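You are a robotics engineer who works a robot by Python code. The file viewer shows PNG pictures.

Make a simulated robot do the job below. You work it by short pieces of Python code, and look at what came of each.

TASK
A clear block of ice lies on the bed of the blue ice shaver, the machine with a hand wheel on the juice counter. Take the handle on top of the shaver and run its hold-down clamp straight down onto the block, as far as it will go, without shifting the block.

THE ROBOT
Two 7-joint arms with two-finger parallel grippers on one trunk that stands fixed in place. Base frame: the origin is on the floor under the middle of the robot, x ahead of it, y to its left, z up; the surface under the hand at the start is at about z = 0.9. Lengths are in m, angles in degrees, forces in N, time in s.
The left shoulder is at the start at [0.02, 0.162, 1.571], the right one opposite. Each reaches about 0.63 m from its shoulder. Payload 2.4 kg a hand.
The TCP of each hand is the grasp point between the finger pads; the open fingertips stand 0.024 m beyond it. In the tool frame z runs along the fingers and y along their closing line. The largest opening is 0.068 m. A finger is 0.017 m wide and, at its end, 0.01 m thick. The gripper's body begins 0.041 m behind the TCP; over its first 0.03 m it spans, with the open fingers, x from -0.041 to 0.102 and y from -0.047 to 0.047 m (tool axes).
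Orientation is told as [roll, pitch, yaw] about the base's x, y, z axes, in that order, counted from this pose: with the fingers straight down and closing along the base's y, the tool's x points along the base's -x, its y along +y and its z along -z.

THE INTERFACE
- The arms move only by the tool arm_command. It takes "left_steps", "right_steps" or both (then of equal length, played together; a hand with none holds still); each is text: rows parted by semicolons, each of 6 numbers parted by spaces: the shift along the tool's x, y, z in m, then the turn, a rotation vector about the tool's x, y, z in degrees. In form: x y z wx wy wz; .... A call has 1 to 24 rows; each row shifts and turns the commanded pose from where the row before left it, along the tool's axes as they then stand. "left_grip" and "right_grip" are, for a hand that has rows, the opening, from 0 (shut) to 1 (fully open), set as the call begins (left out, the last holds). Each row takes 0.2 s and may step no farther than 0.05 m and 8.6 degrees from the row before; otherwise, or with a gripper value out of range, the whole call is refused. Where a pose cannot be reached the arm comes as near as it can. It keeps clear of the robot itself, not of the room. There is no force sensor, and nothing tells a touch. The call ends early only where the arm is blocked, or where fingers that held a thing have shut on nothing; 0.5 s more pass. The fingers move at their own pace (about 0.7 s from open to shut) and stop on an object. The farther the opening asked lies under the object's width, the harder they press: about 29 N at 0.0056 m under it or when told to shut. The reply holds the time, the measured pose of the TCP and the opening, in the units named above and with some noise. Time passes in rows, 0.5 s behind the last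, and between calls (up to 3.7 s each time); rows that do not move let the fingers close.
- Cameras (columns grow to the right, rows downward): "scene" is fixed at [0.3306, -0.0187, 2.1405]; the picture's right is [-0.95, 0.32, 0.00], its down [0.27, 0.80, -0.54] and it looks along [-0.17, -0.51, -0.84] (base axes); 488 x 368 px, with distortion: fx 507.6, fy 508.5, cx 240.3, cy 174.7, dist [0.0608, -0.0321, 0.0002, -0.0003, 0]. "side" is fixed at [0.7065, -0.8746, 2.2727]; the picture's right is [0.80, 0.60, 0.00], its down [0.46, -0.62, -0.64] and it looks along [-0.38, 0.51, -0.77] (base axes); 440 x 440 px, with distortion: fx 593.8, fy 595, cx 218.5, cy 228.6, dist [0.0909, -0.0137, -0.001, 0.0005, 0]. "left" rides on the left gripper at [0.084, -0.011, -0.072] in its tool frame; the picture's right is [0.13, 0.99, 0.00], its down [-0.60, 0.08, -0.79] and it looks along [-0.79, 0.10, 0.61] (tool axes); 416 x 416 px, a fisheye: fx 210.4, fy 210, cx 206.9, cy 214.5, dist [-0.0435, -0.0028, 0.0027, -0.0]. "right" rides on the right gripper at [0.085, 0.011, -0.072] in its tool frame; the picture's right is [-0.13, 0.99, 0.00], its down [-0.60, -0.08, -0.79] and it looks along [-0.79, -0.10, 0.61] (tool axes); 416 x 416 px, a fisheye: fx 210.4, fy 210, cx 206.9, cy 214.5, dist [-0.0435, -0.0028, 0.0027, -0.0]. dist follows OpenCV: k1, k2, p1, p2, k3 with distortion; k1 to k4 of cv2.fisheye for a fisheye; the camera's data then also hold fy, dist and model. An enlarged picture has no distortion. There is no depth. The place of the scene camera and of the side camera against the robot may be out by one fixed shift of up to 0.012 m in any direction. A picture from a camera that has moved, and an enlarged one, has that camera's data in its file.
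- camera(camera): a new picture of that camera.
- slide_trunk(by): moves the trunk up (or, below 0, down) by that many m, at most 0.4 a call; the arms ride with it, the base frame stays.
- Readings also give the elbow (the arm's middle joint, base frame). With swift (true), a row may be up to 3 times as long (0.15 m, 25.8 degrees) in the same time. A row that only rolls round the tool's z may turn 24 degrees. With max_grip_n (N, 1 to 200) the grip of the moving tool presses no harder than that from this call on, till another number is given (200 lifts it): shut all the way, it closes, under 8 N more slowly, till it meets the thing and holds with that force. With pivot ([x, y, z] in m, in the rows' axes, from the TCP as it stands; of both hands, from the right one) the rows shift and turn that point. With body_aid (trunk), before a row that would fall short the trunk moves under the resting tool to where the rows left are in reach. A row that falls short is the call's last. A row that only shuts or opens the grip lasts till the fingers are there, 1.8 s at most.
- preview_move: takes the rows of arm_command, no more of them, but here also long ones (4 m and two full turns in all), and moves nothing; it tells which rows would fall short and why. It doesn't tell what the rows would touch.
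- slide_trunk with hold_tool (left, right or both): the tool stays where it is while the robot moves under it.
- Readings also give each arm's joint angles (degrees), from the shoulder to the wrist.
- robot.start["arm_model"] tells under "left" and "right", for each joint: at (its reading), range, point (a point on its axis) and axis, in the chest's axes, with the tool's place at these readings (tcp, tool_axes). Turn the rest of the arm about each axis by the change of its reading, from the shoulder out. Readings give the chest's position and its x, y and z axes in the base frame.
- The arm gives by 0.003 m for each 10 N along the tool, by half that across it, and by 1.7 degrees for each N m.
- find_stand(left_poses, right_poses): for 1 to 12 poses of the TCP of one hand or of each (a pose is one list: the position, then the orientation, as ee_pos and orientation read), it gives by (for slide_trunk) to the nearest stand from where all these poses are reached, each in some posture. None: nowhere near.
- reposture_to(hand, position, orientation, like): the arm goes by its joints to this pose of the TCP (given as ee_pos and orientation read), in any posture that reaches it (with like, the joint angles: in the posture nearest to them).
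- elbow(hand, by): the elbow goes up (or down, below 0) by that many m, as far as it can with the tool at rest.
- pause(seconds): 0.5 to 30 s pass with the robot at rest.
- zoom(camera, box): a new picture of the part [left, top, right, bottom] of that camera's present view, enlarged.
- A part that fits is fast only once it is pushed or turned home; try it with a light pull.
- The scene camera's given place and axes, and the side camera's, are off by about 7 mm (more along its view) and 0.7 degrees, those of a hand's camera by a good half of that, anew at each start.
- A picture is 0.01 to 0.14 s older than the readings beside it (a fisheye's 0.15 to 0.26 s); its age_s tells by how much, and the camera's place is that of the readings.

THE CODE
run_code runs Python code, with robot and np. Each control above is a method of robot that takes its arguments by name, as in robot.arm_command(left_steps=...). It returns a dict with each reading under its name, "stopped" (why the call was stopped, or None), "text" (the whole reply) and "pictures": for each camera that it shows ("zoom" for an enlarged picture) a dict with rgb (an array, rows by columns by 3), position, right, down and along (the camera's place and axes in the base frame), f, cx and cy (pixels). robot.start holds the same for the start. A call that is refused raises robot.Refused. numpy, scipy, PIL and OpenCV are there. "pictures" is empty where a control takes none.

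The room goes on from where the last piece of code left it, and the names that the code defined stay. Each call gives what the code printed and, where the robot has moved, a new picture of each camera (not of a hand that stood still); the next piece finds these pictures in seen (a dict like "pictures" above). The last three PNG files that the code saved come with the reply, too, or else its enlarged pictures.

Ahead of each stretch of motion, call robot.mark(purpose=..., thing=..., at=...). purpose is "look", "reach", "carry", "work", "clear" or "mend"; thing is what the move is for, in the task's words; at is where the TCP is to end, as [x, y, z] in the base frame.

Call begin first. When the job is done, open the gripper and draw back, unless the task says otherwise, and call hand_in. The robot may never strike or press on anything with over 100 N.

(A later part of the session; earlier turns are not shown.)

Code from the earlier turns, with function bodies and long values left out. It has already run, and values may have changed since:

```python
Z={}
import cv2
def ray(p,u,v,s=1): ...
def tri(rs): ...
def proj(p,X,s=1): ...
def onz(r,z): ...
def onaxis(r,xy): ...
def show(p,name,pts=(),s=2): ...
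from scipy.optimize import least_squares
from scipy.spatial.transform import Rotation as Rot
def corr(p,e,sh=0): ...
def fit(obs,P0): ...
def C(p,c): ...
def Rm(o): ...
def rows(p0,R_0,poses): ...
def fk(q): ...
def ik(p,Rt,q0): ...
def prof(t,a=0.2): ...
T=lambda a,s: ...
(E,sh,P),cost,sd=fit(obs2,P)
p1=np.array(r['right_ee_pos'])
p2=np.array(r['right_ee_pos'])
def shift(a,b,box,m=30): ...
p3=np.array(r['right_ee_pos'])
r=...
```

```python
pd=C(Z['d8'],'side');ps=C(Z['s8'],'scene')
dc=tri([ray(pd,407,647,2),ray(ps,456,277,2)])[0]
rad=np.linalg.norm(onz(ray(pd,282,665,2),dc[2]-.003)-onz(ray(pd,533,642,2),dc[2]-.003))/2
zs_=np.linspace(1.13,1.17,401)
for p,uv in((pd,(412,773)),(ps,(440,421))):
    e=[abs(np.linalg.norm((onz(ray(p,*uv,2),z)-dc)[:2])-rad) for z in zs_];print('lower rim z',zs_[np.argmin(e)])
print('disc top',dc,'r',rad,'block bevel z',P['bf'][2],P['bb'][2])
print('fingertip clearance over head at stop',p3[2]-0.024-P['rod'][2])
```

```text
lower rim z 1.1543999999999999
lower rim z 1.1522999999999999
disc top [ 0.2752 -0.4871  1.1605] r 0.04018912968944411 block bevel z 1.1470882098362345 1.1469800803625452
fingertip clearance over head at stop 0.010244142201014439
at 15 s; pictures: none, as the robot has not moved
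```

```python
from scipy.optimize import minimize_scalar
pd2=C(Z['d2'],'side');ps2=C(Z['s2'],'scene')
sil=[ray(pd,*q,2) for q in[(460,533),(515,472),(545,471),(685,568),(704,600),(704,670),(690,702),(585,824),(540,830),(465,775)]]
sil+=[ray(pd2,*q,2) for q in[(331,320),(340,385),(365,421)]]
sil+=[ray(ps2,*q,2) for q in[(290,368),(490,306),(268,405),(283,460),(578,438),(602,520),(609,565),(614,615),(595,643),(570,652),(322,605)]]
def rs_(x):
    c=np.array([x[0],x[1],x[2]-x[6]]);Rz=Rot.from_euler('z',x[3]).as_matrix();hs=np.array(x[4:7])-x[7];out=[]
    for o,d in sil:
        oo=Rz.T@(o-c);dd=Rz.T@d
        def f(t):
            q=np.abs(oo+t*dd)-hs;return np.linalg.norm(np.maximum(q,0))+min(q.max(),0)
        out.append(minimize_scalar(f,bounds=(0.8,1.6),method='bounded',options={'xatol':1e-9}).fun-x[7])
    return np.r_[out,(x[7]-0.005)*0.3]*1000
s=least_squares(rs_,[0.294,-0.4434,1.15,0.05,0.037,0.037,0.035,0.005],diff_step=1e-4,x_scale=0.01)
print(s.x,s.fun.round(1))
```

```text
[ 0.2948 -0.4435  1.1487 -0.0124  0.0397  0.0407  0.0378  0.0091] [ 0.5  0.7 -0.6 -0.4 -0.3 -0.7 -0.5 -0.9 -0.4 -0.1  0.2  0.6  0.  -0.6
  0.5  1.   0.8 -0.2 -0.5 -0.5 -0.5  0.7  1.1  0.5  1.2]
at 15 s; pictures: none, as the robot has not moved
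```

Request:
hand_in()

```text
Handed in.
```

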